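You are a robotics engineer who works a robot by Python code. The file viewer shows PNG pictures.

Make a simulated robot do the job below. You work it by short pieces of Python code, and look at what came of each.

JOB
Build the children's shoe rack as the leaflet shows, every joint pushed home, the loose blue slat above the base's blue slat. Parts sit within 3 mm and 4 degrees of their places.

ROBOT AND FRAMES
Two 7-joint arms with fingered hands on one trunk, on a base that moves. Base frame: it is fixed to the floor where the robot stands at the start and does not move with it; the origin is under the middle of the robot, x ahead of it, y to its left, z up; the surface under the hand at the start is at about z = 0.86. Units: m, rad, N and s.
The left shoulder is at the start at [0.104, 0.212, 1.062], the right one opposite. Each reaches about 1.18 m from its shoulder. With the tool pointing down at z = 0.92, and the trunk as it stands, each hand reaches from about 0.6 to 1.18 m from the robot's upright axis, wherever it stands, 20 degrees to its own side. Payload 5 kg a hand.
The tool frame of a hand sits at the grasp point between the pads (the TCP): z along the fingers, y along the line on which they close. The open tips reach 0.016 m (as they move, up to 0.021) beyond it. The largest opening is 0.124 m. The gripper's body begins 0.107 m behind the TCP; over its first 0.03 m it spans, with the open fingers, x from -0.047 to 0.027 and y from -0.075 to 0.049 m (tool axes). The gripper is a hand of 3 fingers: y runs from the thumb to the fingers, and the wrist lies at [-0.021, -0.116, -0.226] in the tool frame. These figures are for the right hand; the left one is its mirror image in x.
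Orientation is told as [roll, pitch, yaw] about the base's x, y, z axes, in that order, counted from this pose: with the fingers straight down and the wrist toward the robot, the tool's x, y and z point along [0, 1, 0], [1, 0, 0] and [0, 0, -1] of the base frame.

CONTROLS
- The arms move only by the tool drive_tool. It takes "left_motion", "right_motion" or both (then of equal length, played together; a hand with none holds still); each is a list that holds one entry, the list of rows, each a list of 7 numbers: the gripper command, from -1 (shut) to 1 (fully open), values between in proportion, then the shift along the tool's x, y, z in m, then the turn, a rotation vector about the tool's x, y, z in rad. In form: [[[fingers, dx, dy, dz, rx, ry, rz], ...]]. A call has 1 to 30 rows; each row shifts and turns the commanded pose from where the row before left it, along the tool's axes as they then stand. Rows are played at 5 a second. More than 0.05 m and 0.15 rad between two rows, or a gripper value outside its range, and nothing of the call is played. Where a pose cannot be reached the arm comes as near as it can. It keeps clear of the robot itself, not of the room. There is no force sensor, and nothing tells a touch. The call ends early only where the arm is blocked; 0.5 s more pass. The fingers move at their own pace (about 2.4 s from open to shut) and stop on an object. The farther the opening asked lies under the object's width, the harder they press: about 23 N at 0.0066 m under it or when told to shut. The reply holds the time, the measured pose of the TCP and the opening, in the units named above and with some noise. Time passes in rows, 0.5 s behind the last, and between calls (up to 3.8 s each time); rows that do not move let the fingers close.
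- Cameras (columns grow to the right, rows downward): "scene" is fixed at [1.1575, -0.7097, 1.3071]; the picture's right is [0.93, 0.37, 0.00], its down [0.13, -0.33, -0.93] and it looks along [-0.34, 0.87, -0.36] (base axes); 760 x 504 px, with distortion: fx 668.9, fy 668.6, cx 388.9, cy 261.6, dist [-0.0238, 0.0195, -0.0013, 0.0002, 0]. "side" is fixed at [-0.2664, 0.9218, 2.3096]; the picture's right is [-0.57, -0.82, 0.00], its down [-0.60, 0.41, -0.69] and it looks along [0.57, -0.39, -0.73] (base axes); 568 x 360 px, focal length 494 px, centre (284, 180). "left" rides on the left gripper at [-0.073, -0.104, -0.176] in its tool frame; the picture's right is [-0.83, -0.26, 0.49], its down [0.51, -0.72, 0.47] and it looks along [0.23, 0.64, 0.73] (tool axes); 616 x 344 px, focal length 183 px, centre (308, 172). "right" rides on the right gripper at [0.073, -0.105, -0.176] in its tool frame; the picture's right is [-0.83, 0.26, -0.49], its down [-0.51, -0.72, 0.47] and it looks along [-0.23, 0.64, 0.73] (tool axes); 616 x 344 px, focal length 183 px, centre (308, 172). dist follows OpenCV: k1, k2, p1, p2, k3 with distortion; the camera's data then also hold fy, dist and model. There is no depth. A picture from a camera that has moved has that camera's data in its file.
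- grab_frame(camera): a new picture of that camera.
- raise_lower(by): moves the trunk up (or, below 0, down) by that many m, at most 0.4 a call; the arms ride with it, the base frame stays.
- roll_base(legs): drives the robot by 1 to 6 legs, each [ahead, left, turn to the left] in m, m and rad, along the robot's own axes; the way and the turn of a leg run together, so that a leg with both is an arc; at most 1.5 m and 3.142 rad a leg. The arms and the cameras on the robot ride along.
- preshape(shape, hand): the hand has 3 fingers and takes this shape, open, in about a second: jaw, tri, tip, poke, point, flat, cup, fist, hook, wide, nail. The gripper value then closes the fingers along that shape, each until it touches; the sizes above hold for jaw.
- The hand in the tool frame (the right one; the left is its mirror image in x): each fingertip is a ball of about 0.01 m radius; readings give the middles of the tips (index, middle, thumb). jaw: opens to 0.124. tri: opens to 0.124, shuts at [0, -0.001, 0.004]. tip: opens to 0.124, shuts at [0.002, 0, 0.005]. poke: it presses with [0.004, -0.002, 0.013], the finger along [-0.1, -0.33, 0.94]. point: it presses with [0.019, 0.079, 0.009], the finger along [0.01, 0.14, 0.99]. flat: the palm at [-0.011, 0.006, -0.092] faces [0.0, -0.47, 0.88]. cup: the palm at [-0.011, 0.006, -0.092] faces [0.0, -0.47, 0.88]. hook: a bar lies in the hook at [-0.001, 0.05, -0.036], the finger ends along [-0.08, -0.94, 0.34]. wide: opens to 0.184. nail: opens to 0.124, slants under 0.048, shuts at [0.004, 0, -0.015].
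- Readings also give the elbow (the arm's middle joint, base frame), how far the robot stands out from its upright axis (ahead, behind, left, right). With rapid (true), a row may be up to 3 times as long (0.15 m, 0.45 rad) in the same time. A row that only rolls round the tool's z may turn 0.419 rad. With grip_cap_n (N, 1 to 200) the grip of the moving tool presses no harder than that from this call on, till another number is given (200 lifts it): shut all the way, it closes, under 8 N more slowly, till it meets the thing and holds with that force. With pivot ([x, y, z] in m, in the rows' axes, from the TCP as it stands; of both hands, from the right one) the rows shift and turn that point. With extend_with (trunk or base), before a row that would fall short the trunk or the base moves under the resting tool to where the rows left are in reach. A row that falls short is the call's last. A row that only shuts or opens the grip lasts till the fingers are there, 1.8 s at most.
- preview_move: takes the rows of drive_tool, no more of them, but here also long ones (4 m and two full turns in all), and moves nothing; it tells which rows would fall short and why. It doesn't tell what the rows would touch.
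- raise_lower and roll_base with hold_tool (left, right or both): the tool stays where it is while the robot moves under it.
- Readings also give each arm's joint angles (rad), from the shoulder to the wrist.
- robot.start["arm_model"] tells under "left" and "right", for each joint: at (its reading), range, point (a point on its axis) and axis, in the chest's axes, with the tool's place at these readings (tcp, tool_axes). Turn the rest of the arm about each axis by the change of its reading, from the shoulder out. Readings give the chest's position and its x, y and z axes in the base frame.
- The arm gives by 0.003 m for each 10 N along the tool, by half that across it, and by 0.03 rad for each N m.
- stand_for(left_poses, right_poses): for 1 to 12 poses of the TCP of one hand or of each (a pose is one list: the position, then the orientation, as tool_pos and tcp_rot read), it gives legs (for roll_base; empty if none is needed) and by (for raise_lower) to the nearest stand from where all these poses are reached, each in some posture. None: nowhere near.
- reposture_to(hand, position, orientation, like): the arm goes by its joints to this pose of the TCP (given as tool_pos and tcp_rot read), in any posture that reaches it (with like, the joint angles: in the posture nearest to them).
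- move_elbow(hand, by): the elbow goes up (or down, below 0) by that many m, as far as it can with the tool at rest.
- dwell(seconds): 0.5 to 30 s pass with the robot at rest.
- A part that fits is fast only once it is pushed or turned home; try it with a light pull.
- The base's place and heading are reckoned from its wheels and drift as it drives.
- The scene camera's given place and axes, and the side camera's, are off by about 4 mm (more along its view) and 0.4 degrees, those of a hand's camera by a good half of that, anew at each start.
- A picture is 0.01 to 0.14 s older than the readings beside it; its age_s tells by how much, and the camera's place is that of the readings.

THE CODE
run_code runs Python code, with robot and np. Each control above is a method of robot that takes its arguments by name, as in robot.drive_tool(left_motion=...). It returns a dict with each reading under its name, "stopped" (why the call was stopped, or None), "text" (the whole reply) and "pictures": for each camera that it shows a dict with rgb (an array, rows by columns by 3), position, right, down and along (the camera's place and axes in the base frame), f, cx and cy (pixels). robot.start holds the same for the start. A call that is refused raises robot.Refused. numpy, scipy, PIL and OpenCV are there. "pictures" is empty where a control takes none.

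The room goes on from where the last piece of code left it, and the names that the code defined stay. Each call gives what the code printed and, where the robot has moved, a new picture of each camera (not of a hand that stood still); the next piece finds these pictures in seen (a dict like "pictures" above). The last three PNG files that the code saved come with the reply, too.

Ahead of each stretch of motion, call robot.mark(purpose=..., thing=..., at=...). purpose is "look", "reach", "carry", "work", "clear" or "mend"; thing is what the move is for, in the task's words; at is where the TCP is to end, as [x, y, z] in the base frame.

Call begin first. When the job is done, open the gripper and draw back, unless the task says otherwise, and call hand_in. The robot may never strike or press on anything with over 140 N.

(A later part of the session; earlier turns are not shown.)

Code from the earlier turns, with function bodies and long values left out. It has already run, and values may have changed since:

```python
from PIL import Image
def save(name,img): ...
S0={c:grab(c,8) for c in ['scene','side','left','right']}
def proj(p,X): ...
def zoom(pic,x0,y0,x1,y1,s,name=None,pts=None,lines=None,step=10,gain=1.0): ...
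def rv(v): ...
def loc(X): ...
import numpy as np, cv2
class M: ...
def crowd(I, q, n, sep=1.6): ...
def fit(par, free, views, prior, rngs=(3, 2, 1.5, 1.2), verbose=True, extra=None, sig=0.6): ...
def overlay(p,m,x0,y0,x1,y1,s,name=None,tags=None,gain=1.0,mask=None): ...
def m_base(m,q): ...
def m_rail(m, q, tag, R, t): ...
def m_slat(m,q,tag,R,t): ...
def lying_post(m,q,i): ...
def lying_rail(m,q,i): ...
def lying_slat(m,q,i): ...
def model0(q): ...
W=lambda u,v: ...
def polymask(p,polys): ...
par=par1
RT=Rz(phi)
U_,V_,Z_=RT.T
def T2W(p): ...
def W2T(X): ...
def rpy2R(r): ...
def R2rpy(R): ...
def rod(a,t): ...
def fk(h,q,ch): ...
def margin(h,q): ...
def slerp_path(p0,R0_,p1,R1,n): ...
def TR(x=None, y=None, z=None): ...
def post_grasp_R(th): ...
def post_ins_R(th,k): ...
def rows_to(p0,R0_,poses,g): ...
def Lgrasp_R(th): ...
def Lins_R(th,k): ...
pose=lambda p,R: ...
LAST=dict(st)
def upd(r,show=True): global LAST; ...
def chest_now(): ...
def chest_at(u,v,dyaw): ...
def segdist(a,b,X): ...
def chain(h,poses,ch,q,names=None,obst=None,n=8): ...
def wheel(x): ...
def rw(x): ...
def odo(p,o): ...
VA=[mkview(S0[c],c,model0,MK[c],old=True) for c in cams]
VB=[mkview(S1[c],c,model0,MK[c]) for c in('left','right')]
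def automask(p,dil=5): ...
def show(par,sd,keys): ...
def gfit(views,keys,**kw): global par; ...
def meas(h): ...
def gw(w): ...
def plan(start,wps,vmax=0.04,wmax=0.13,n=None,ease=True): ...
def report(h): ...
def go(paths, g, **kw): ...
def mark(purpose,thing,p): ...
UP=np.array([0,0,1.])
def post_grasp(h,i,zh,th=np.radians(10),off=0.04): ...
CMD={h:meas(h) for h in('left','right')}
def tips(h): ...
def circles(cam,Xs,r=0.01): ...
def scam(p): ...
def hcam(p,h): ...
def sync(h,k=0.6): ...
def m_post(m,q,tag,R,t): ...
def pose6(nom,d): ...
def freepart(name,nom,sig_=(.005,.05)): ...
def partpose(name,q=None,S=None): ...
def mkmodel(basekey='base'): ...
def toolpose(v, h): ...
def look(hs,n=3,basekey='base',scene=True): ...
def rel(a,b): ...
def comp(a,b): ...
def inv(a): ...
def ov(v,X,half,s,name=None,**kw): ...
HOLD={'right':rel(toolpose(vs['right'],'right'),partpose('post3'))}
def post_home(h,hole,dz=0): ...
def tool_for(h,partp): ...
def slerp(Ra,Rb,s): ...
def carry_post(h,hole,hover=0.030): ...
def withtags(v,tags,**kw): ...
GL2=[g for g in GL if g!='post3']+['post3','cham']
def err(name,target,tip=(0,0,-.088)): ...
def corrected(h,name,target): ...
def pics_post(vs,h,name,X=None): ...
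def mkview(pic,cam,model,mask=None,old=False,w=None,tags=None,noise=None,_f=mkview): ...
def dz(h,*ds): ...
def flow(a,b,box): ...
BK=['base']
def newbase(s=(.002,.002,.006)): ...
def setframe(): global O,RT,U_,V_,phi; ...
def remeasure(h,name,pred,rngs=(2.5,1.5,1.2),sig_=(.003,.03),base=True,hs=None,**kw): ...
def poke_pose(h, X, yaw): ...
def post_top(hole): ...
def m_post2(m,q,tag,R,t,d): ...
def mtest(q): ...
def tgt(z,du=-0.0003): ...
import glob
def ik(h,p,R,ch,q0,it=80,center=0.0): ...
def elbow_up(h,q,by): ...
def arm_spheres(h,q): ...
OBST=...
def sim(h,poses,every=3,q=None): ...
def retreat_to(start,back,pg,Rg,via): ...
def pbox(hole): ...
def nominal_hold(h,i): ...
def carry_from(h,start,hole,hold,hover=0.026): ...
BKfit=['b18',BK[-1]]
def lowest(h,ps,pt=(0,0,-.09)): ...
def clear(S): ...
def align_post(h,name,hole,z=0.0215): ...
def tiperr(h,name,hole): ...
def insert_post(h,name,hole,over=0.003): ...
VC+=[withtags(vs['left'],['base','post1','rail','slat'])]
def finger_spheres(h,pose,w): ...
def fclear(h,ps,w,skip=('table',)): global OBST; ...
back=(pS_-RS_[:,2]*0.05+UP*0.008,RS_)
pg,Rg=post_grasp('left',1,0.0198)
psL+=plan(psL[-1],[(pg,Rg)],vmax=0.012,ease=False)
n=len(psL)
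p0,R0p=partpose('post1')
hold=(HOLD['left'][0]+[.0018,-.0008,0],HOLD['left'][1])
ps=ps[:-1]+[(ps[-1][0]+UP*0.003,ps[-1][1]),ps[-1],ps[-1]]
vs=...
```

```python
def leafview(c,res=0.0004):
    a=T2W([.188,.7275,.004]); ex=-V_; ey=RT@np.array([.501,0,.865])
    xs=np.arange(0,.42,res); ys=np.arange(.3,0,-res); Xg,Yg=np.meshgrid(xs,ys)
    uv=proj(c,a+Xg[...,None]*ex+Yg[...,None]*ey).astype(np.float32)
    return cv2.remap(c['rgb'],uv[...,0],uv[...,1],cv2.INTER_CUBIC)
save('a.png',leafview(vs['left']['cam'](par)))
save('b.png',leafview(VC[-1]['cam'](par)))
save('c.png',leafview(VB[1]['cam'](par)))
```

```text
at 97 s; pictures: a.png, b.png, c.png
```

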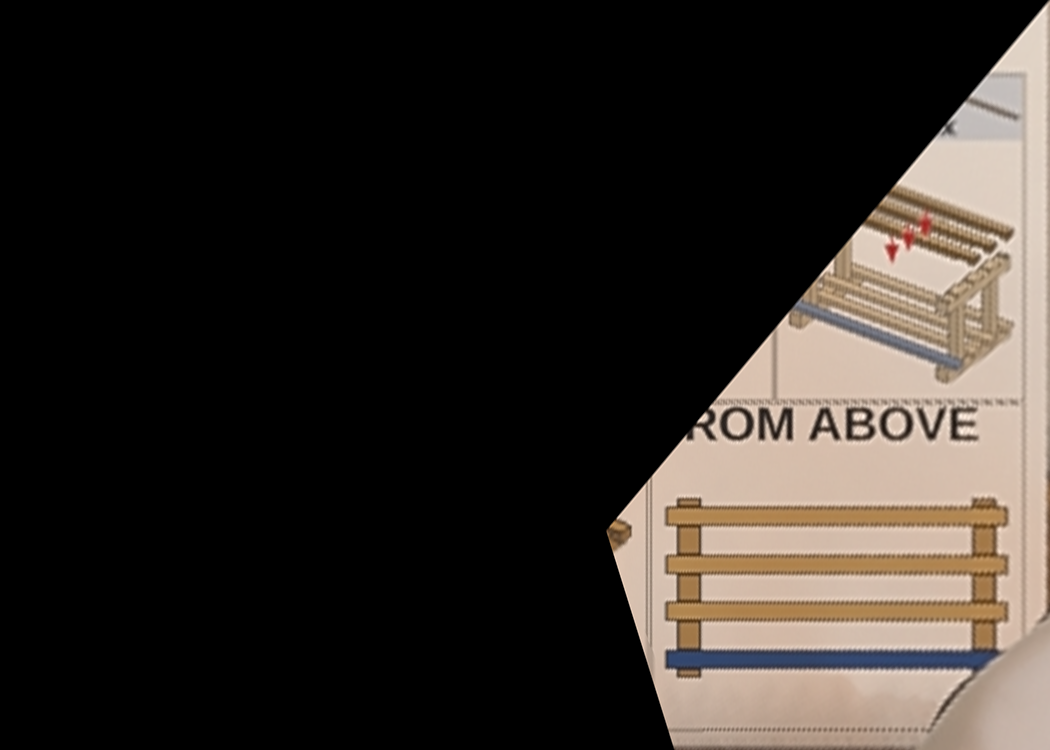

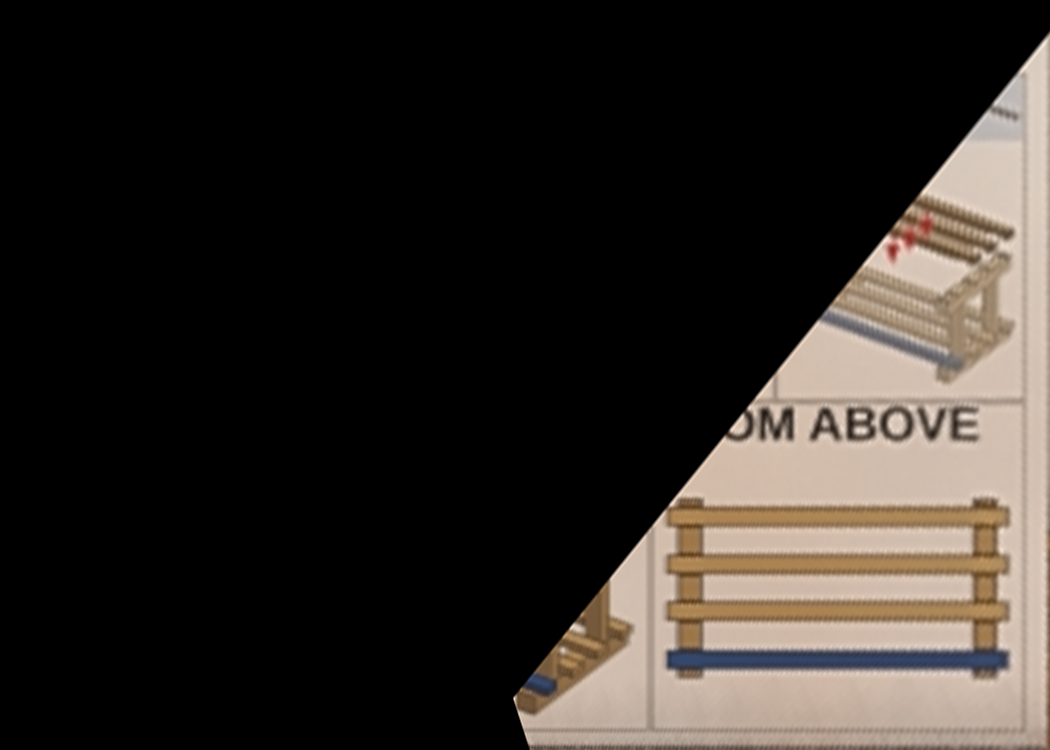

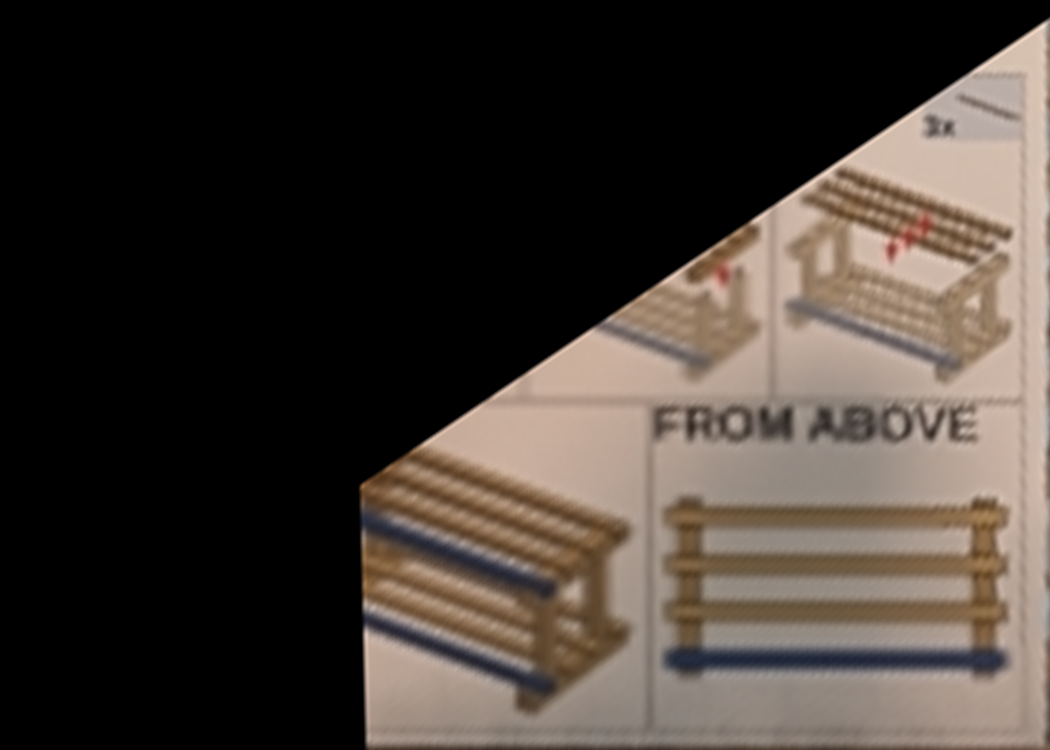

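```python
VC+=[withtags(vs['left'],['base','rail','slat'])]; BKfit.append(BK[-1])
OBST['LF']=pbox('LF')
def rail_grasp(i,zh,du=0.0):
    x,y,a=par['rail%d'%i]; A=np.array([np.cos(a),np.sin(a),0]); Y=np.cross(UP,A)
    return np.array([x,y,float(par['zt'])+zh])+A*du,np.array([np.cross(Y,-UP),Y,-UP]).T
ZSH=float(par['bdim'][2]+par['pdim'][0])
def rail_home(sv,dz=0): return T2W([0,sv*par['bdim'][3]/2,ZSH+dz]),RT.copy()
def slat_grasp(i,zh,dv=0.0):
    x,y,a=par['slat%d'%i]; A=np.array([np.cos(a),np.sin(a),0])
    return np.array([x,y,float(par['zt'])+zh])+np.cross(UP,A)*dv,np.array([np.cross(A,-UP),A,-UP]).T
g1=rail_grasp(1,0.019,-0.002); pS_,RS_=CMD['right']
psR=plan(CMD['right'],[(T2W([.18,-.25,.17]),slerp(RS_,g1[1],0.5)),(g1[0]+UP*0.1,g1[1])])
q=sim('right',psR,3); fclear('right',psR,.052)
for by in(0,0.1):
    q1=elbow_up('right',q,by) if by else q
    q1=sim('right',[g1],1,q1)
    hold=rel(g1,partpose('rail1')); e1=comp(rail_home(1,0.026),inv(hold))
    ps=plan(g1,[(g1[0]+UP*0.06,g1[1]),(T2W([.24,0,.22]),g1[1]),(e1[0]+UP*.03+U_*.04-V_*.02,e1[1]),e1]); q1=sim('right',ps+[(e1[0]-UP*.03,e1[1])],4,q1)
    g2=rail_grasp(2,0.019); ps=plan((e1[0]-UP*.03,e1[1]),[(e1[0]+UP*.03,e1[1]),(T2W([.2,-.07,.2]),g1[1]),g2]); q1=sim('right',ps,0,q1)
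    e2=comp(rail_home(-1,0.026),inv(hold)); ps=plan(g2,[(g2[0]+UP*.12,g2[1]),(T2W([.2,-.18,.24]),g2[1]),e2]); q1=sim('right',ps,30,q1)
pS_,RS_=CMD['left']; back=(pS_-RS_[:,2]*0.05+UP*0.012,RS_)
for i in(4,1):
    gs=slat_grasp(i,0.16); psL=plan(CMD['left'],[back,(T2W([.04,.37,.2]),slerp(RS_,gs[1],0.45)),gs]); q=sim('left',psL,4); fclear('left',psL,.048)
```

```text
2 tcp [ 0.099 -0.265  0.163] e0.000 q [ 1.01  1.04 -0.43  1.53  2.33 -0.95  0.  ] m0.53 dq0.12 elb [-0.42 -0.54  0.16] clr 0.127 hand/RF
5 tcp [ 0.145 -0.258  0.169] e0.000 q [ 1.3   0.88 -0.53  1.28  2.18 -1.27 -0.25] m0.68 dq0.10 elb [-0.32 -0.5   0.17] clr 0.139 hand/RF
8 tcp [ 0.186 -0.247  0.17 ] e0.000 q [ 1.53  0.74 -0.64  1.04  2.03 -1.51 -0.56] m0.50 dq0.11 elb [-0.24 -0.45  0.21] clr 0.155 hand/RF
11 tcp [ 0.223 -0.201  0.158] e0.000 q [ 1.68  0.61 -0.76  0.92  1.87 -1.6  -0.86] m0.41 dq0.09 elb [-0.18 -0.4   0.24] clr 0.131 fore/RF
14 tcp [ 0.256 -0.118  0.132] e0.000 q [ 1.76  0.47 -0.89  0.9   1.72 -1.58 -1.09] m0.43 dq0.07 elb [-0.14 -0.34  0.26] clr 0.066 fore/RF
16 tcp [ 0.268 -0.08   0.119] e0.000 q [ 1.78  0.41 -0.95  0.89  1.65 -1.55 -1.17] m0.46 dq0.03 elb [-0.13 -0.31  0.27] clr 0.048 fore/RF
right 17 rows; worst clearance 0.048 fore/RF row 16 max err 0.0000
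finger clearance [0.053, 0.053, 0.055, 0.057, 0.062, 0.07, 0.08, 0.09, 0.101, 0.11, 0.119, 0.128, 0.135, 0.142, 0.149, 0.15, 0.15] finger/RF
0 tcp [ 0.268 -0.08   0.019] e0.000 q [ 1.68  0.4  -0.97  0.84  1.63 -1.46 -1.27] m0.54 dq0.10 elb [-0.14 -0.3   0.22] clr -0.017 fore/RF
right 1 rows; worst clearance -0.017 fore/RF row 0 max err 0.0002
3 tcp [ 0.264 -0.065  0.14 ] e0.000 q [ 1.8   0.41 -0.95  0.93  1.66 -1.56 -1.13] m0.45 dq0.05 elb [-0.13 -0.31  0.27] clr 0.055 elbow/RN
7 tcp [0.213 0.036 0.229] e0.000 q [ 1.86  0.38 -0.96  1.15  1.67 -1.55 -0.85] m0.45 dq0.10 elb [-0.12 -0.29  0.3 ] clr 0.058 elbow/RN
11 tcp [0.095 0.133 0.243] e0.000 q [ 1.81  0.4  -0.99  1.54  1.64 -1.48 -0.5 ] m0.53 dq0.09 elb [-0.13 -0.3   0.28] clr 0.052 elbow/RN
15 tcp [-0.002  0.19   0.215] e0.000 q [ 1.75  0.39 -1.03  1.8   1.55 -1.41 -0.27] m0.60 dq0.03 elb [-0.13 -0.3   0.25] clr 0.041 elbow/RN
16 tcp [-0.002  0.19   0.185] e0.000 q [ 1.72  0.4  -1.05  1.81  1.52 -1.38 -0.29] m0.63 dq0.04 elb [-0.14 -0.3   0.23] clr 0.032 fore/RN
right 17 rows; worst clearance -0.008 fore/RF row 0 max err 0.0000
right 17 rows; worst clearance 0.033 fore/RF row 16 max err 0.0000
12 tcp [-0.002 -0.19   0.215] e0.000 q [ 1.67  1.05 -0.91  1.84  1.95 -1.49 -0.81] m0.52 dq0.04 elb [-0.32 -0.54  0.29] clr 0.094 hand/RF
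right 13 rows; worst clearance 0.040 fore/RF row 0 max err 0.0000
0 tcp [ 0.268 -0.08   0.019] e0.000 q [ 1.94  0.46 -1.64  0.85  2.22 -1.22 -1.36] m0.65 dq0.11 elb [-0.13 -0.32  0.31] clr 0.022 fore/RF
right 1 rows; worst clearance 0.022 fore/RF row 0 max err 0.0002
3 tcp [ 0.264 -0.065  0.14 ] e0.000 q [ 2.08  0.48 -1.64  0.93  2.23 -1.29 -1.23] m0.64 dq0.05 elb [-0.13 -0.33  0.38] clr 0.105 fore/wall
7 tcp [0.213 0.036 0.229] e0.000 q [ 2.2   0.47 -1.64  1.15  2.21 -1.23 -0.98] m0.65 dq0.10 elb [-0.13 -0.33  0.43] clr 0.156 fore/wall
11 tcp [0.095 0.133 0.243] e0.000 q [ 2.28  0.5  -1.68  1.54  2.14 -1.04 -0.65] m0.69 dq0.09 elb [-0.14 -0.34  0.46] clr 0.122 hand/LF
15 tcp [-0.002  0.19   0.215] e0.000 q [ 2.32  0.49 -1.75  1.8   2.03 -0.86 -0.4 ] m0.65 dq0.03 elb [-0.15 -0.34  0.48] clr 0.094 hand/LF
16 tcp [-0.002  0.19   0.185] e0.000 q [ 2.29  0.48 -1.77  1.81  2.   -0.83 -0.41] m0.68 dq0.04 elb [-0.14 -0.33  0.46] clr 0.066 hand/LF
right 17 rows; worst clearance 0.032 fore/RF row 0 max err 0.0000
right 17 rows; worst clearance 0.059 fore/RF row 16 max err 0.0000
12 tcp [-0.002 -0.19   0.215] e0.000 q [ 2.25  1.13 -1.66  1.84  2.19 -1.23 -0.96] m0.67 dq0.04 elb [-0.34 -0.56  0.41] clr 0.094 hand/RF
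right 13 rows; worst clearance 0.068 fore/RF row 0 max err 0.0000
3 tcp [0.052 0.305 0.183] e0.000 q [ 0.87  1.21 -0.44  1.99  1.88 -0.5   0.67] m0.52 dq0.10 elb [-0.46  0.73  0.21] clr 0.136 fore/slats
7 tcp [0.041 0.386 0.2  ] e0.000 q [ 1.11  1.36 -0.52  2.03  1.57 -0.85  0.78] m0.49 dq0.10 elb [-0.46  0.75  0.29] clr 0.209 hand/slats
11 tcp [0.065 0.482 0.176] e0.000 q [ 1.28  1.29 -0.61  1.96  1.23 -1.22  0.63] m0.55 dq0.10 elb [-0.43  0.74  0.28] clr 0.197 hand/leaflet
13 tcp [0.08 0.51 0.16] e0.000 q [ 1.31  1.26 -0.65  1.93  1.1  -1.29  0.57] m0.58 dq0.04 elb [-0.41  0.73  0.27] clr 0.178 hand/leaflet
left 14 rows; worst clearance 0.054 fore/slats row 0 max err 0.0000
finger clearance [0.011, 0.03, 0.062, 0.086, 0.104, 0.121, 0.14, 0.148, 0.147, 0.144, 0.139, 0.131, 0.122, 0.117] finger/LF
3 tcp [0.056 0.305 0.183] e0.000 q [ 0.88  1.2  -0.45  1.99  1.88 -0.51  0.67] m0.53 dq0.09 elb [-0.45  0.73  0.21] clr 0.135 fore/slats
7 tcp [0.033 0.387 0.2  ] e0.000 q [ 1.1   1.38 -0.53  2.04  1.58 -0.84  0.79] m0.47 dq0.08 elb [-0.47  0.75  0.3 ] clr 0.209 hand/slats
11 tcp [-0.057  0.483  0.176] e0.000 q [ 1.07  1.7  -0.58  2.24  1.34 -0.92  0.78] m0.27 dq0.10 elb [-0.55  0.76  0.42] clr 0.208 hand/slats
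13 tcp [-0.093  0.51   0.16 ] e0.000 q [ 1.05  1.81 -0.64  2.33  1.22 -0.89  0.82] m0.19 dq0.04 elb [-0.58  0.76  0.46] clr 0.195 hand/slats
left 14 rows; worst clearance 0.054 fore/slats row 0 max err 0.0000
finger clearance [0.011, 0.031, 0.063, 0.087, 0.104, 0.122, 0.14, 0.148, 0.147, 0.144, 0.139, 0.13, 0.122, 0.117] finger/LF
at 97 s; pictures: none, as the robot has not moved
```

```python
fs=sorted(glob.glob('pics/*_scene.png'))
def spheres_on(p,S,box,s):
    c=scam(p); L=[]
    for X,r_,nm in S: L+=circles(c,[X],r_)
    return zoom(c,*box,s,lines=L,step=0)
qA=np.array([1.73,0.42,-1.14,1.27,1.58,-1.21,-0.93])
pA={**S0['scene'],'rgb':np.array(Image.open([f for f in fs if int(f[5:8])>45][0]).convert('RGB'))}
print([f for f in fs if int(f[5:8])>45][:3])
save('a.png',spheres_on(pA,arm_spheres('right',qA),(0,0,640,504),2))
q0=sim('right',psR,0)
for thd in(-12,-6,0,6):
  for rl in(-6,0,6):
    Rg=rv(-V_*np.radians(thd))@rv(U_*np.radians(rl))@g1[1]; best=None
    for by in(0.06,0.1,0.14):
        q=elbow_up('right',q0,by); q,e,P=ik('right',g1[0],Rg,chest_now(),q); c=clear(arm_spheres('right',q))
        if best is None or c[0]>best[0]: best=(round(float(c[0]),3),c[1],by,round(e,4),q.round(2),W2T(P[3]).round(2))
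    print(thd,rl,best)
```

```text
['pics/048_scene.png', 'pics/058_scene.png', 'pics/064_scene.png']
right 17 rows; worst clearance 0.048 fore/RF row 16 max err 0.0000
-12 -6 (0.032, 'fore/RF', 0.14, np.float64(0.0), array([ 1.99,  0.21, -1.93,  0.41,  2.46, -1.49, -1.43]), array([-0.1 , -0.21,  0.32]))
-12 0 (0.023, 'fore/RF', 0.14, np.float64(0.0), array([ 1.96,  0.23, -1.88,  0.4 ,  2.51, -1.49, -1.46]), array([-0.1 , -0.22,  0.31]))
-12 6 (0.015, 'fore/RF', 0.14, np.float64(0.0001), array([ 1.94,  0.25, -1.82,  0.38,  2.56, -1.5 , -1.49]), array([-0.1 , -0.23,  0.3 ]))
-6 -6 (0.035, 'fore/RF', 0.14, np.float64(0.0), array([ 2.04,  0.33, -1.94,  0.68,  2.43, -1.3 , -1.38]), array([-0.11, -0.27,  0.35]))
-6 0 (0.028, 'fore/RF', 0.14, np.float64(0.0), array([ 2.01,  0.36, -1.88,  0.67,  2.48, -1.3 , -1.43]), array([-0.11, -0.28,  0.33]))
-6 6 (0.022, 'fore/RF', 0.14, np.float64(0.0), array([ 1.97,  0.38, -1.82,  0.65,  2.53, -1.31, -1.48]), array([-0.12, -0.29,  0.32]))
0 -6 (0.04, 'fore/RF', 0.14, np.float64(0.0001), array([ 2.07,  0.41, -1.95,  0.86,  2.38, -1.14, -1.36]), array([-0.12, -0.31,  0.36]))
0 0 (0.034, 'fore/RF', 0.14, np.float64(0.0), array([ 2.03,  0.44, -1.89,  0.84,  2.44, -1.15, -1.43]), array([-0.12, -0.32,  0.35]))
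0 6 (0.029, 'fore/RF', 0.14, np.float64(0.0), array([ 1.99,  0.46, -1.82,  0.82,  2.5 , -1.17, -1.49]), array([-0.13, -0.33,  0.33]))
6 -6 (0.042, 'fore/RF', 0.14, np.float64(0.0), array([ 2.1 ,  0.48, -1.96,  1.  ,  2.33, -1.  , -1.35]), array([-0.13, -0.33,  0.37]))
6 0 (0.036, 'fore/RF', 0.14, np.float64(0.0002), array([ 2.05,  0.51, -1.89,  0.98,  2.4 , -1.01, -1.43]), array([-0.14, -0.35,  0.36]))
6 6 (0.033, 'fore/RF', 0.14, np.float64(0.0), array([ 2.  ,  0.53, -1.82,  0.95,  2.46, -1.04, -1.51]), array([-0.14, -0.35,  0.34]))
at 97 s; pictures: a.png
```

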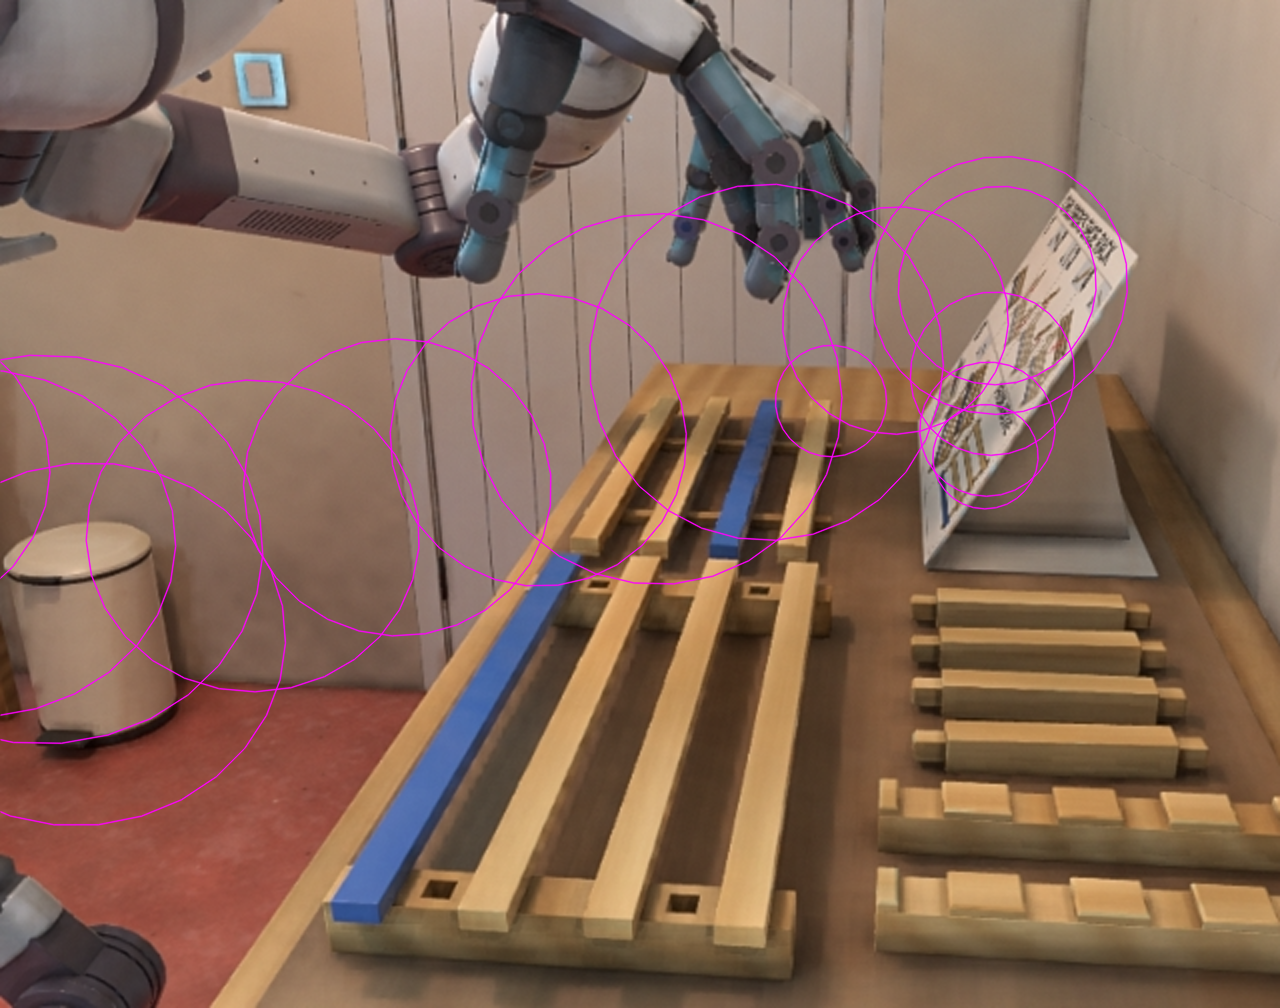

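```python
def arm_spheres(h,q):
    p,R,P,A=fk(h,q,chest_now()); S=[]
    for t in np.linspace(.3,.9,5): S.append((P[1]+t*(P[3]-P[1]),.065,'upper'))
    for s_ in(-1,1): S.append((P[3]+s_*0.025*A[3],.068,'elbow'))
    d=P[5]-P[4]; d/=np.linalg.norm(d)
    for t,r_ in[(.37,.06),(.31,.058),(.25,.058),(.19,.08),(.155,.082),(.07,.055),(0,.06)]: S.append((P[5]-t*d,r_,'fore'))
    sx=1 if h=='right' else -1
    for c,r_,nm in[((-.021,-.116,-.226),.05,'wrist'),((-.015,-.075,-.17),.045,'hand'),((-.01,-.03,-.125),.04,'hand'),((-.008,.01,-.095),.033,'hand'),((.073,-.105,-.176),.03,'cam')]:
        S.append((p+R@(np.array(c)*[sx,1,1]),r_,nm))
    return S
pA={**S0['scene'],'rgb':np.array(Image.open('pics/064_scene.png').convert('RGB'))}
save('a.png',spheres_on(pA,arm_spheres('right',qA)[5:14],(0,50,640,450),2))
for by in(0.1,0.12,0.14,0.16):
    q=elbow_up('right',q0,by); q,e,P=ik('right',g1[0],g1[1],chest_now(),q); print(by,clear(arm_spheres('right',q)),q.round(2),W2T(P[3]).round(2))
```

```text
0.1 (np.float64(0.03333327544703159), 'fore/RF') [ 1.94  0.46 -1.64  0.85  2.22 -1.22 -1.36] [-0.13 -0.32  0.31]
0.12 (np.float64(0.04056250846937497), 'fore/RF') [ 1.99  0.45 -1.78  0.85  2.34 -1.18 -1.4 ] [-0.13 -0.32  0.33]
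0.14 (np.float64(0.04602182462504108), 'fore/RF') [ 2.03  0.44 -1.89  0.84  2.44 -1.15 -1.43] [-0.12 -0.32  0.35]
0.16 (np.float64(0.050253017084655835), 'fore/RF') [ 2.06  0.43 -1.97  0.84  2.52 -1.13 -1.46] [-0.12 -0.31  0.36]
at 97 s; pictures: a.png
```

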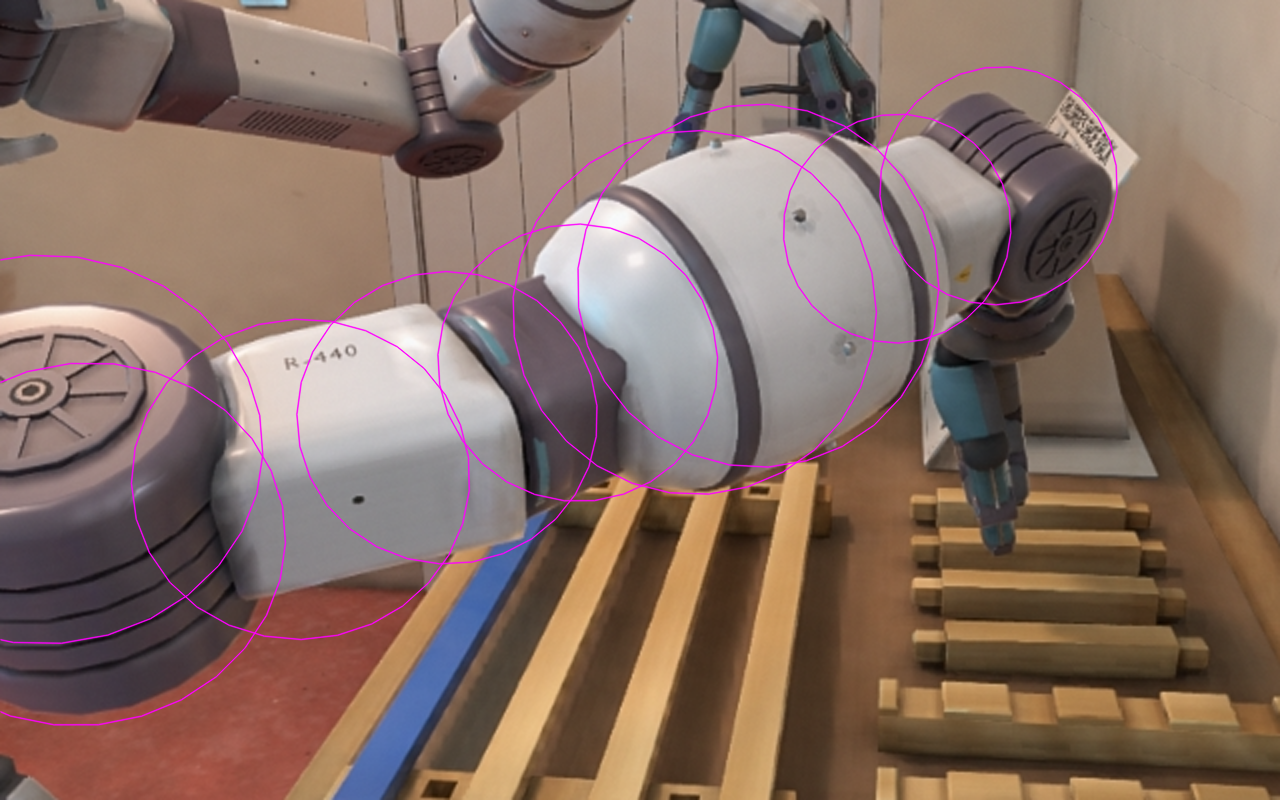

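```python
pS_,RS_=CMD['left']; backL=(pS_-RS_[:,2]*0.115+UP*0.02,RS_)
mark('clear','post',backL[0])
r=go({'left':dz('left',0)},{'left':gw(.048)})
sync('right',0.5)
g1=rail_grasp(1,0.019,-0.002); pS_,RS_=CMD['right']
psR=plan(CMD['right'],[(T2W([.18,-.25,.17]),slerp(RS_,g1[1],0.5)),(g1[0]+UP*0.11,g1[1])])
psL=plan(CMD['left'],[(CMD['left'][0]-CMD['left'][1][:,2]*0.04,CMD['left'][1]),backL],vmax=0.02); sim('left',psL,0); sim('right',psR,0)
mark('reach','top rail',g1[0])
r=go({'right':psR,'left':psL},{'right':gw(.052),'left':gw(.048)})
r=upd(robot.move_elbow(hand='right',by=0.14),False); report('right')
def measure_parts(names,hs=('right','left'),rngs=(2,1.5,1.2),sig_=(.002,.015),pred=None):
    keys=[freepart(n_,(pred or {}).get(n_) or partpose(n_),sig_) for n_ in names]+[newbase()]
    vs=look(list(hs),basekey=BK[-1]); sd=gfit(list(vs.values()),keys,rngs=rngs); setframe()
    print('  base total',((par[BK[-1]]-par['base'])*1000).round(1)); return vs
PH={'post3':('right','RN'),'post4':('right','RF'),'post2':('left','LN'),'post1':('left','LF')}
vs=measure_parts(list(PH),pred={n_:post_home(*PH[n_]) for n_ in PH})
for n_ in PH: err(n_,post_home(*PH[n_]),tip=(0,0,.088))
print((par[vs['right']['nk']]*1000).round(1))
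```

```text
["left joints allow a turn about the tool's z of: [0.0, -2.967]"]
left t 98.6 tcp(T) [ 63.3 199.  134.4] meas-cmd mm [-0.1  0.2 -0.8] mrad [-3.4  1.9  4.8] w 0.0459 elb [-0.42  0.68  0.12] q [ 0.9   1.   -0.6   1.99  1.7  -0.33  0.8 ]
left 8 rows; worst clearance 0.045 fore/slats row 0 max err 0.0000
right 17 rows; worst clearance 0.057 elbow/RN row 16 max err 0.0000
["left joints allow a turn about the tool's z of: [3.316, -2.967]", "right joints allow a turn about the tool's z of: [3.84, -0.524]"]
right t 102.5 tcp(T) [269.5 -81.5 128.1] meas-cmd mm [ 1.3 -1.  -0.9] mrad [-2.   0.   1.1] w 0.0513 elb [-0.13 -0.31  0.26] q [ 1.78  0.41 -0.92  0.9   1.63 -1.57 -1.16]
left t 102.5 tcp(T) [ 60.6 312.7 178.4] meas-cmd mm [-0.   1.2  0.3] mrad [-5.5  2.9  5.8] w 0.0459 elb [-0.46  0.71  0.15] q [ 0.73  1.09 -0.28  1.94  2.07 -0.51  0.51]
right t 104.5 tcp(T) [269.  -80.6 129.5] meas-cmd mm [ 0.7 -0.1  0.5] mrad [0.  1.  1.1] w 0.0513 elb [-0.13 -0.33  0.4 ] q [ 2.16  0.47 -1.85  0.9   2.42 -1.24 -1.32]
views [(974, 0.22), (452, 0.21), (1582, 0.19)]
  base total [ 0.  -0.3  2.4]
post3 tip-home mm [-0.33  0.52  0.08] centre [-0.3   0.48  0.08] rot deg [-0.02 -0.02 -0.04]
post4 tip-home mm [-0.31  0.6   0.14] centre [-0.25  0.56  0.14] rot deg [-0.02 -0.04  0.16]
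post2 tip-home mm [0.06 1.23 0.78] centre [0.14 1.03 0.78] rot deg [-0.13 -0.05 -0.19]
post1 tip-home mm [-0.05  1.1   0.24] centre [0.06 0.77 0.24] rot deg [-0.21 -0.07 -0.12]
[-0.5 -0.1  0.4  0.4 -0.1  0.3]
at 104 s; pictures: scene, right, left, side
```

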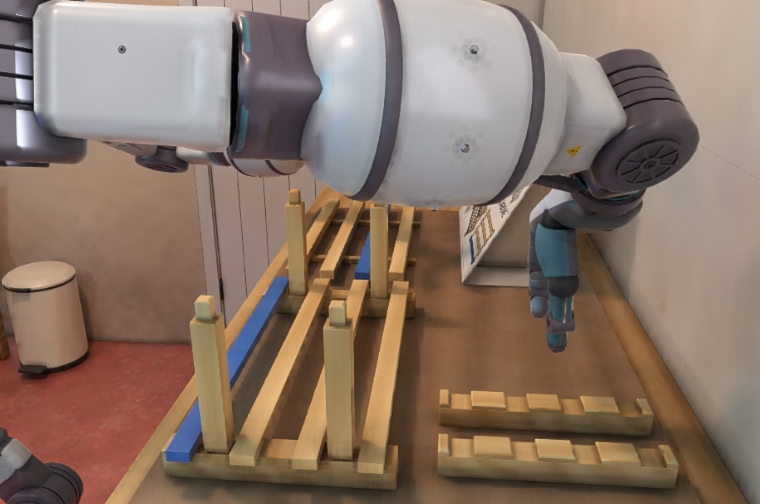

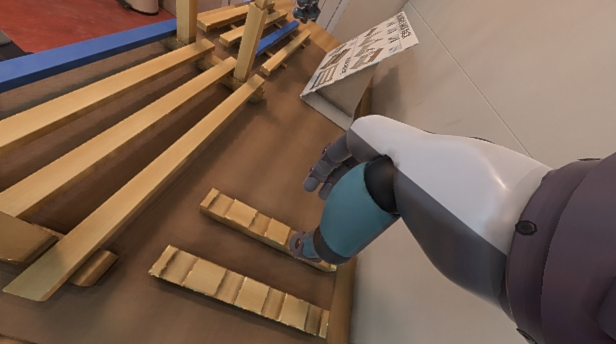

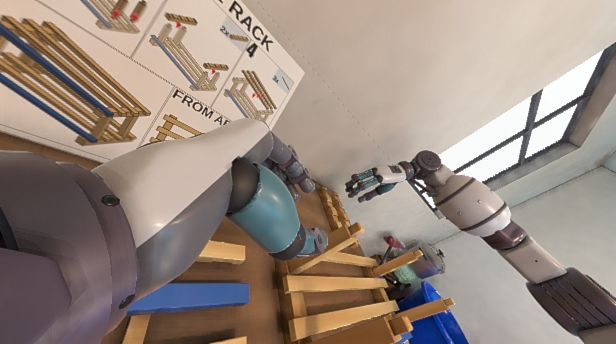

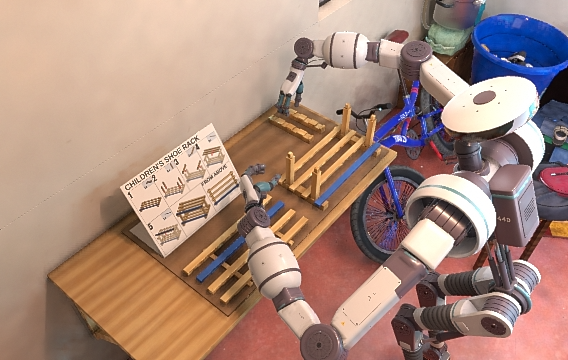

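```python
save('c.png',leafview(vs['left']['cam'](par),0.0003))
VC+=[withtags(vs['right'],['base','rail','slat']),withtags(vs['scene'],['base','rail','slat'])]; BKfit.append(BK[-1])
sd=gfit(VA+VB+VC,GL2+BKfit,rngs=(1.5,1.2)); show(par,sd,[BK[-1],'zt','c_right','c_left','c_scene','rail1','rail2','rdim','sdim','bdim','pdim']); setframe()
sync('right',0.5)
g1=rail_grasp(1,0.019,-0.003)
ps=plan(CMD['right'],[(g1[0]+UP*0.03,g1[1]),g1],vmax=0.025); ps=ps[:-1]+[(g1[0]+UP*0.003,g1[1]),g1]; sim('right',ps,3); n=len(ps)
r=go({'right':ps+[ps[-1]]},{'right':[gw(.052)]*n+[-1]}); print(LAST['right_fingertips'],clear(arm_spheres('right',np.array(LAST['right_joint angles']))))
assert 0.018<LAST['right_gripper_width']<0.032
p0,R0p=partpose('rail1')
vs=remeasure('right','rail1',(p0-V_*0.001,R0p),rngs=(4,3,2,1.5,1.2),base=False,hs=['right','left']); print(HOLD['right'][1])
save('b.png',np.hstack([ov(vs['right'],partpose('rail1')[0]-U_*.02,(100,90),4,gain=1.2),ov(vs['scene'],partpose('rail1')[0],(120,120),3)]))
```

```text
views [(1873, 0.22), (391, 0.13), (1133, 0.2), (805, 0.15), (1107, 0.19), (710, 0.18), (564, 0.26), (373, 0.18), (447, 0.18), (329, 0.18), (475, 0.19), (1736, 0.23), (577, 0.19), (844, 0.23), (1371, 0.23), (647, 0.21), (1266, 0.2), (351, 0.19), (367, 0.27), (830, 0.22), (1198, 0.2)]
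b85 [ 0.8089 -0.0564  0.2893] +- [0.0004 0.0004 0.0011]
zt 0.869640278930801 +- [0.0005]
c_right [-0.0007  0.0017  0.0023  0.0036 -0.0002  0.0028] +- [0.0006 0.0005 0.0006 0.0009 0.0011 0.0011]
c_left [-0.0005  0.0011 -0.0016  0.0051  0.0018 -0.0013] +- [0.0006 0.0005 0.0006 0.0011 0.0011 0.0012]
c_scene [ 0.0019  0.0003 -0.0011 -0.0019  0.006  -0.0026] +- [0.0017 0.0006 0.0016 0.0004 0.0015 0.0007]
rail1 [ 1.0908 -0.0564  0.2863] +- [0.0005 0.0005 0.0014]
rail2 [ 1.1147 -0.1381  0.2859] +- [0.0006 0.0005 0.0013]
rdim [0.2301 0.0305 0.0236 0.0048 0.0255 0.0613] +- [0.0003 0.0001 0.0001 0.0001 0.0001 0.0001]
sdim [0.4393 0.0238 0.016 ] +- [0.0009 0.0001 0.0002]
bdim [0.2302 0.0302 0.0296 0.38   0.0611 0.0144] +- [0.0003 0.0001 0.0001 0.0005 0.0001 0.0001]
pdim [0.1399 0.0235 0.0199 0.0139] +- [0.0003 0.0001 0.0002 0.0001]
2 tcp [ 0.268 -0.08   0.084] e0.000 q [ 2.1   0.47 -1.84  0.9   2.4  -1.2  -1.35] m0.46 dq0.02 elb [-0.13 -0.33  0.38] clr 0.090 fore/RF
5 tcp [ 0.267 -0.08   0.027] e0.000 q [ 2.03  0.46 -1.84  0.87  2.39 -1.16 -1.4 ] m0.47 dq0.02 elb [-0.13 -0.32  0.35] clr 0.050 fore/RF
7 tcp [ 0.267 -0.08   0.019] e0.000 q [ 2.02  0.45 -1.84  0.86  2.39 -1.16 -1.41] m0.47 dq0.00 elb [-0.13 -0.32  0.34] clr 0.044 fore/RF
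right 8 rows; worst clearance 0.044 fore/RF row 7 max err 0.0000
["right joints allow a turn about the tool's z of: [1.047, -0.524]"]
right t 108.1 tcp(T) [267.8 -80.4  17. ] meas-cmd mm [ 0.6  0.1 -2. ] mrad [ 1.  -0.  -0.1] w 0.0266 elb [-0.13 -0.32  0.34] q [ 2.03  0.45 -1.86  0.85  2.42 -1.15 -1.42]
[[0.0097, 0.0213, 0.0052], [-0.0152, 0.022, 0.0037], [0.0001, -0.023, 0.0027]] (np.float64(0.044520083291660864), 'fore/RF')
views [(715, 0.24), (444, 0.22), (1182, 0.21)]
  moved vs pred [ 0.2  0.8  0.1 -9.9 -4.4  6.7] sd [0.1 0.3 0.2 7.1 2.4 3.1]
  hold [-2.6 -0.5 15.8] noise [-0.2  0.3  0.9 -0.3 -1.1  0.1]
[[-1.      0.0065  0.0052]
 [ 0.0066  0.9999  0.01  ]
 [-0.0051  0.0101 -0.9999]]
at 108 s; pictures: scene, right, side, c.png, b.png
```

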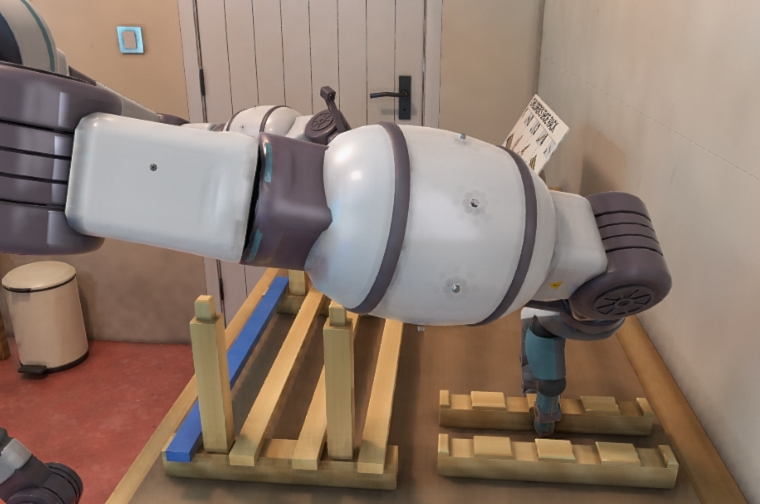

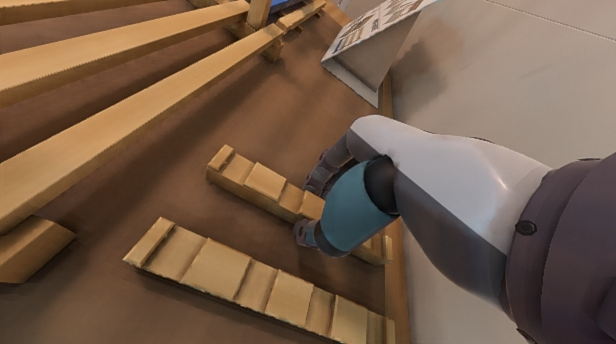

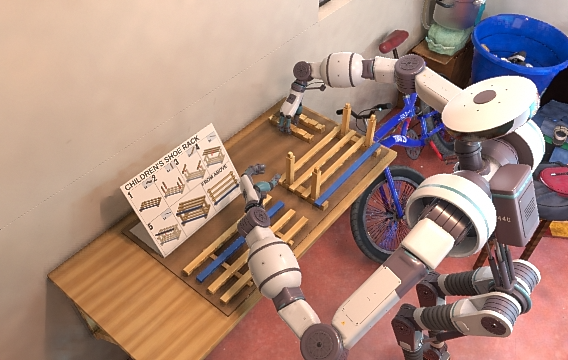

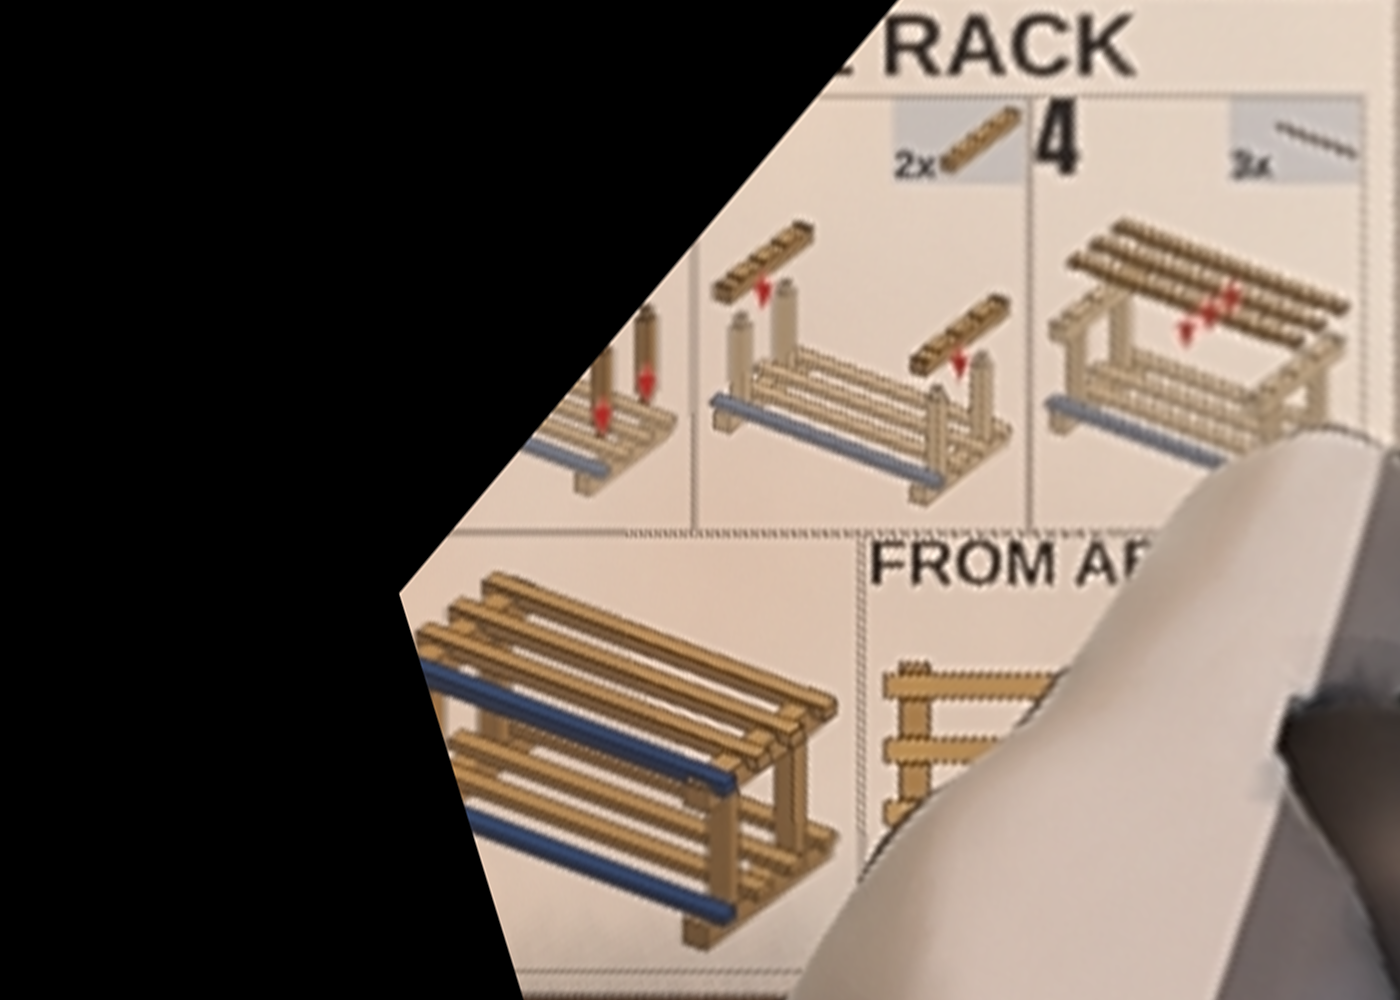

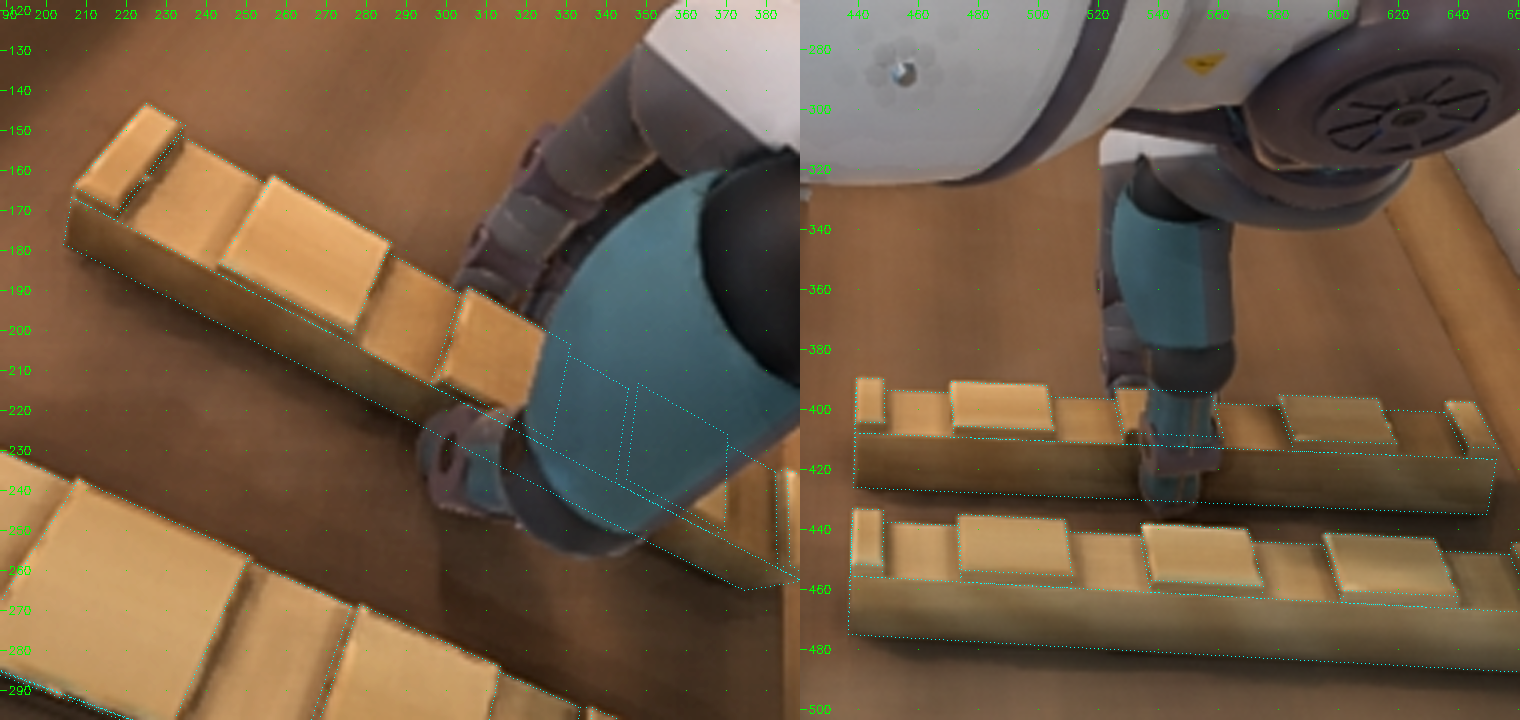

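```python
def part_clear(h,ps,half,zlo=0):
    out=[]
    pts=np.array([[a,b,zlo] for a in np.linspace(-half[0],half[0],25 if half[0]>.05 else 3) for b in np.linspace(-half[1],half[1],45 if half[1]>.05 else 3)])
    for a in ps:
        t,R=comp(a,HOLD[h]); X=W2T(t+pts@R.T); best=9
        for k,(lo,hi) in OBST.items():
            if k in('table','slats'): continue
            best=min(best,np.linalg.norm(X-np.clip(X,lo,hi),axis=1).min())
        out.append(round(float(best),3))
    print('part clearance',out)
sync('right',0.4)
e1=tool_for('right',rail_home(1,0.027)); p0,Ra=CMD['right']
ps=plan(CMD['right'],[(p0+UP*0.05,Ra),(T2W([.19,.02,.19]),slerp(Ra,e1[1],.5)),(e1[0]+UP*.025+U_*.03-V_*.03,e1[1]),(e1[0]+UP*0.004,e1[1])],vmax=0.038)+[e1,e1]
sim('right',ps,0); part_clear('right',ps,(.115,.015))
mark('carry','top rail',tool_for('right',rail_home(1))[0])
r=go({'right':ps},{'right':-1}); print(LAST['right_fingertips'])
vs=remeasure('right','rail1',comp(meas('right'),HOLD['right']),rngs=(4,3,2.5,2,1.5,1.2),hs=['right','left'],sig_=(.005,.04))
def rail_err(name,sv):
    for su in(-1,1): err(name,rail_home(sv),tip=(su*.061,0,0))
rail_err('rail1',1)
def pics_rail(vs,name,left=True):
    X=partpose(name)[0]
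    save('a.png',ov(vs['right'],X-U_*.02,(110,85),6,gain=1.1))
    save('b.png',ov(vs['scene'],X,(100,50) if left else (150,80),7 if left else 5))
    if left: save('c.png',ov(vs['left'],X-U_*.03,(90,75),6))
pics_rail(vs,'rail1')
```

```text
right 17 rows; worst clearance 0.055 fore/RF row 0 max err 0.0000
part clearance [0.04, 0.04, 0.053, 0.073, 0.094, 0.115, 0.131, 0.119, 0.096, 0.075, 0.056, 0.04, 0.031, 0.019, 0.011, 0.007, 0.007]
["right joints allow a turn about the tool's z of: [0.524, -2.793]"]
right t 111.8 tcp(T) [ -3.6 191.1 211.5] meas-cmd mm [-1.   0.8 -0.9] mrad [-5.  -1.2  1.5] w 0.0255 elb [-0.16 -0.31  0.55] q [ 2.51  0.44 -1.98  1.81  2.27 -0.7  -0.54]
[[0.0097, 0.0213, 0.0052], [-0.0152, 0.022, 0.0042], [0.0001, -0.023, 0.0027]]
views [(510, 0.2), (475, 0.26), (1443, 0.21)]
  moved vs pred [ -0.2  -1.4   1.   -4.8 -20.6  -8.2] sd [ 0.3  0.5  0.3 10.   3.4  4. ]
  base moved [-0.1  0.  -0.2] total [-0.1 -0.2  2.4]
  hold [-3.3 -2.5 14.4] noise [-0.5 -0.5  0.4  1.1 -0.9  0.2]
rail1 tip-home mm [-1.2  -0.29 25.77] centre [-1.21 -0.69 27.09] rot deg [-0.57 -1.25 -0.38]
rail1 tip-home mm [-1.23 -1.08 28.42] centre [-1.21 -0.69 27.09] rot deg [-0.57 -1.25 -0.38]
at 112 s; pictures: scene, right, side, a.png, b.png, c.png
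```

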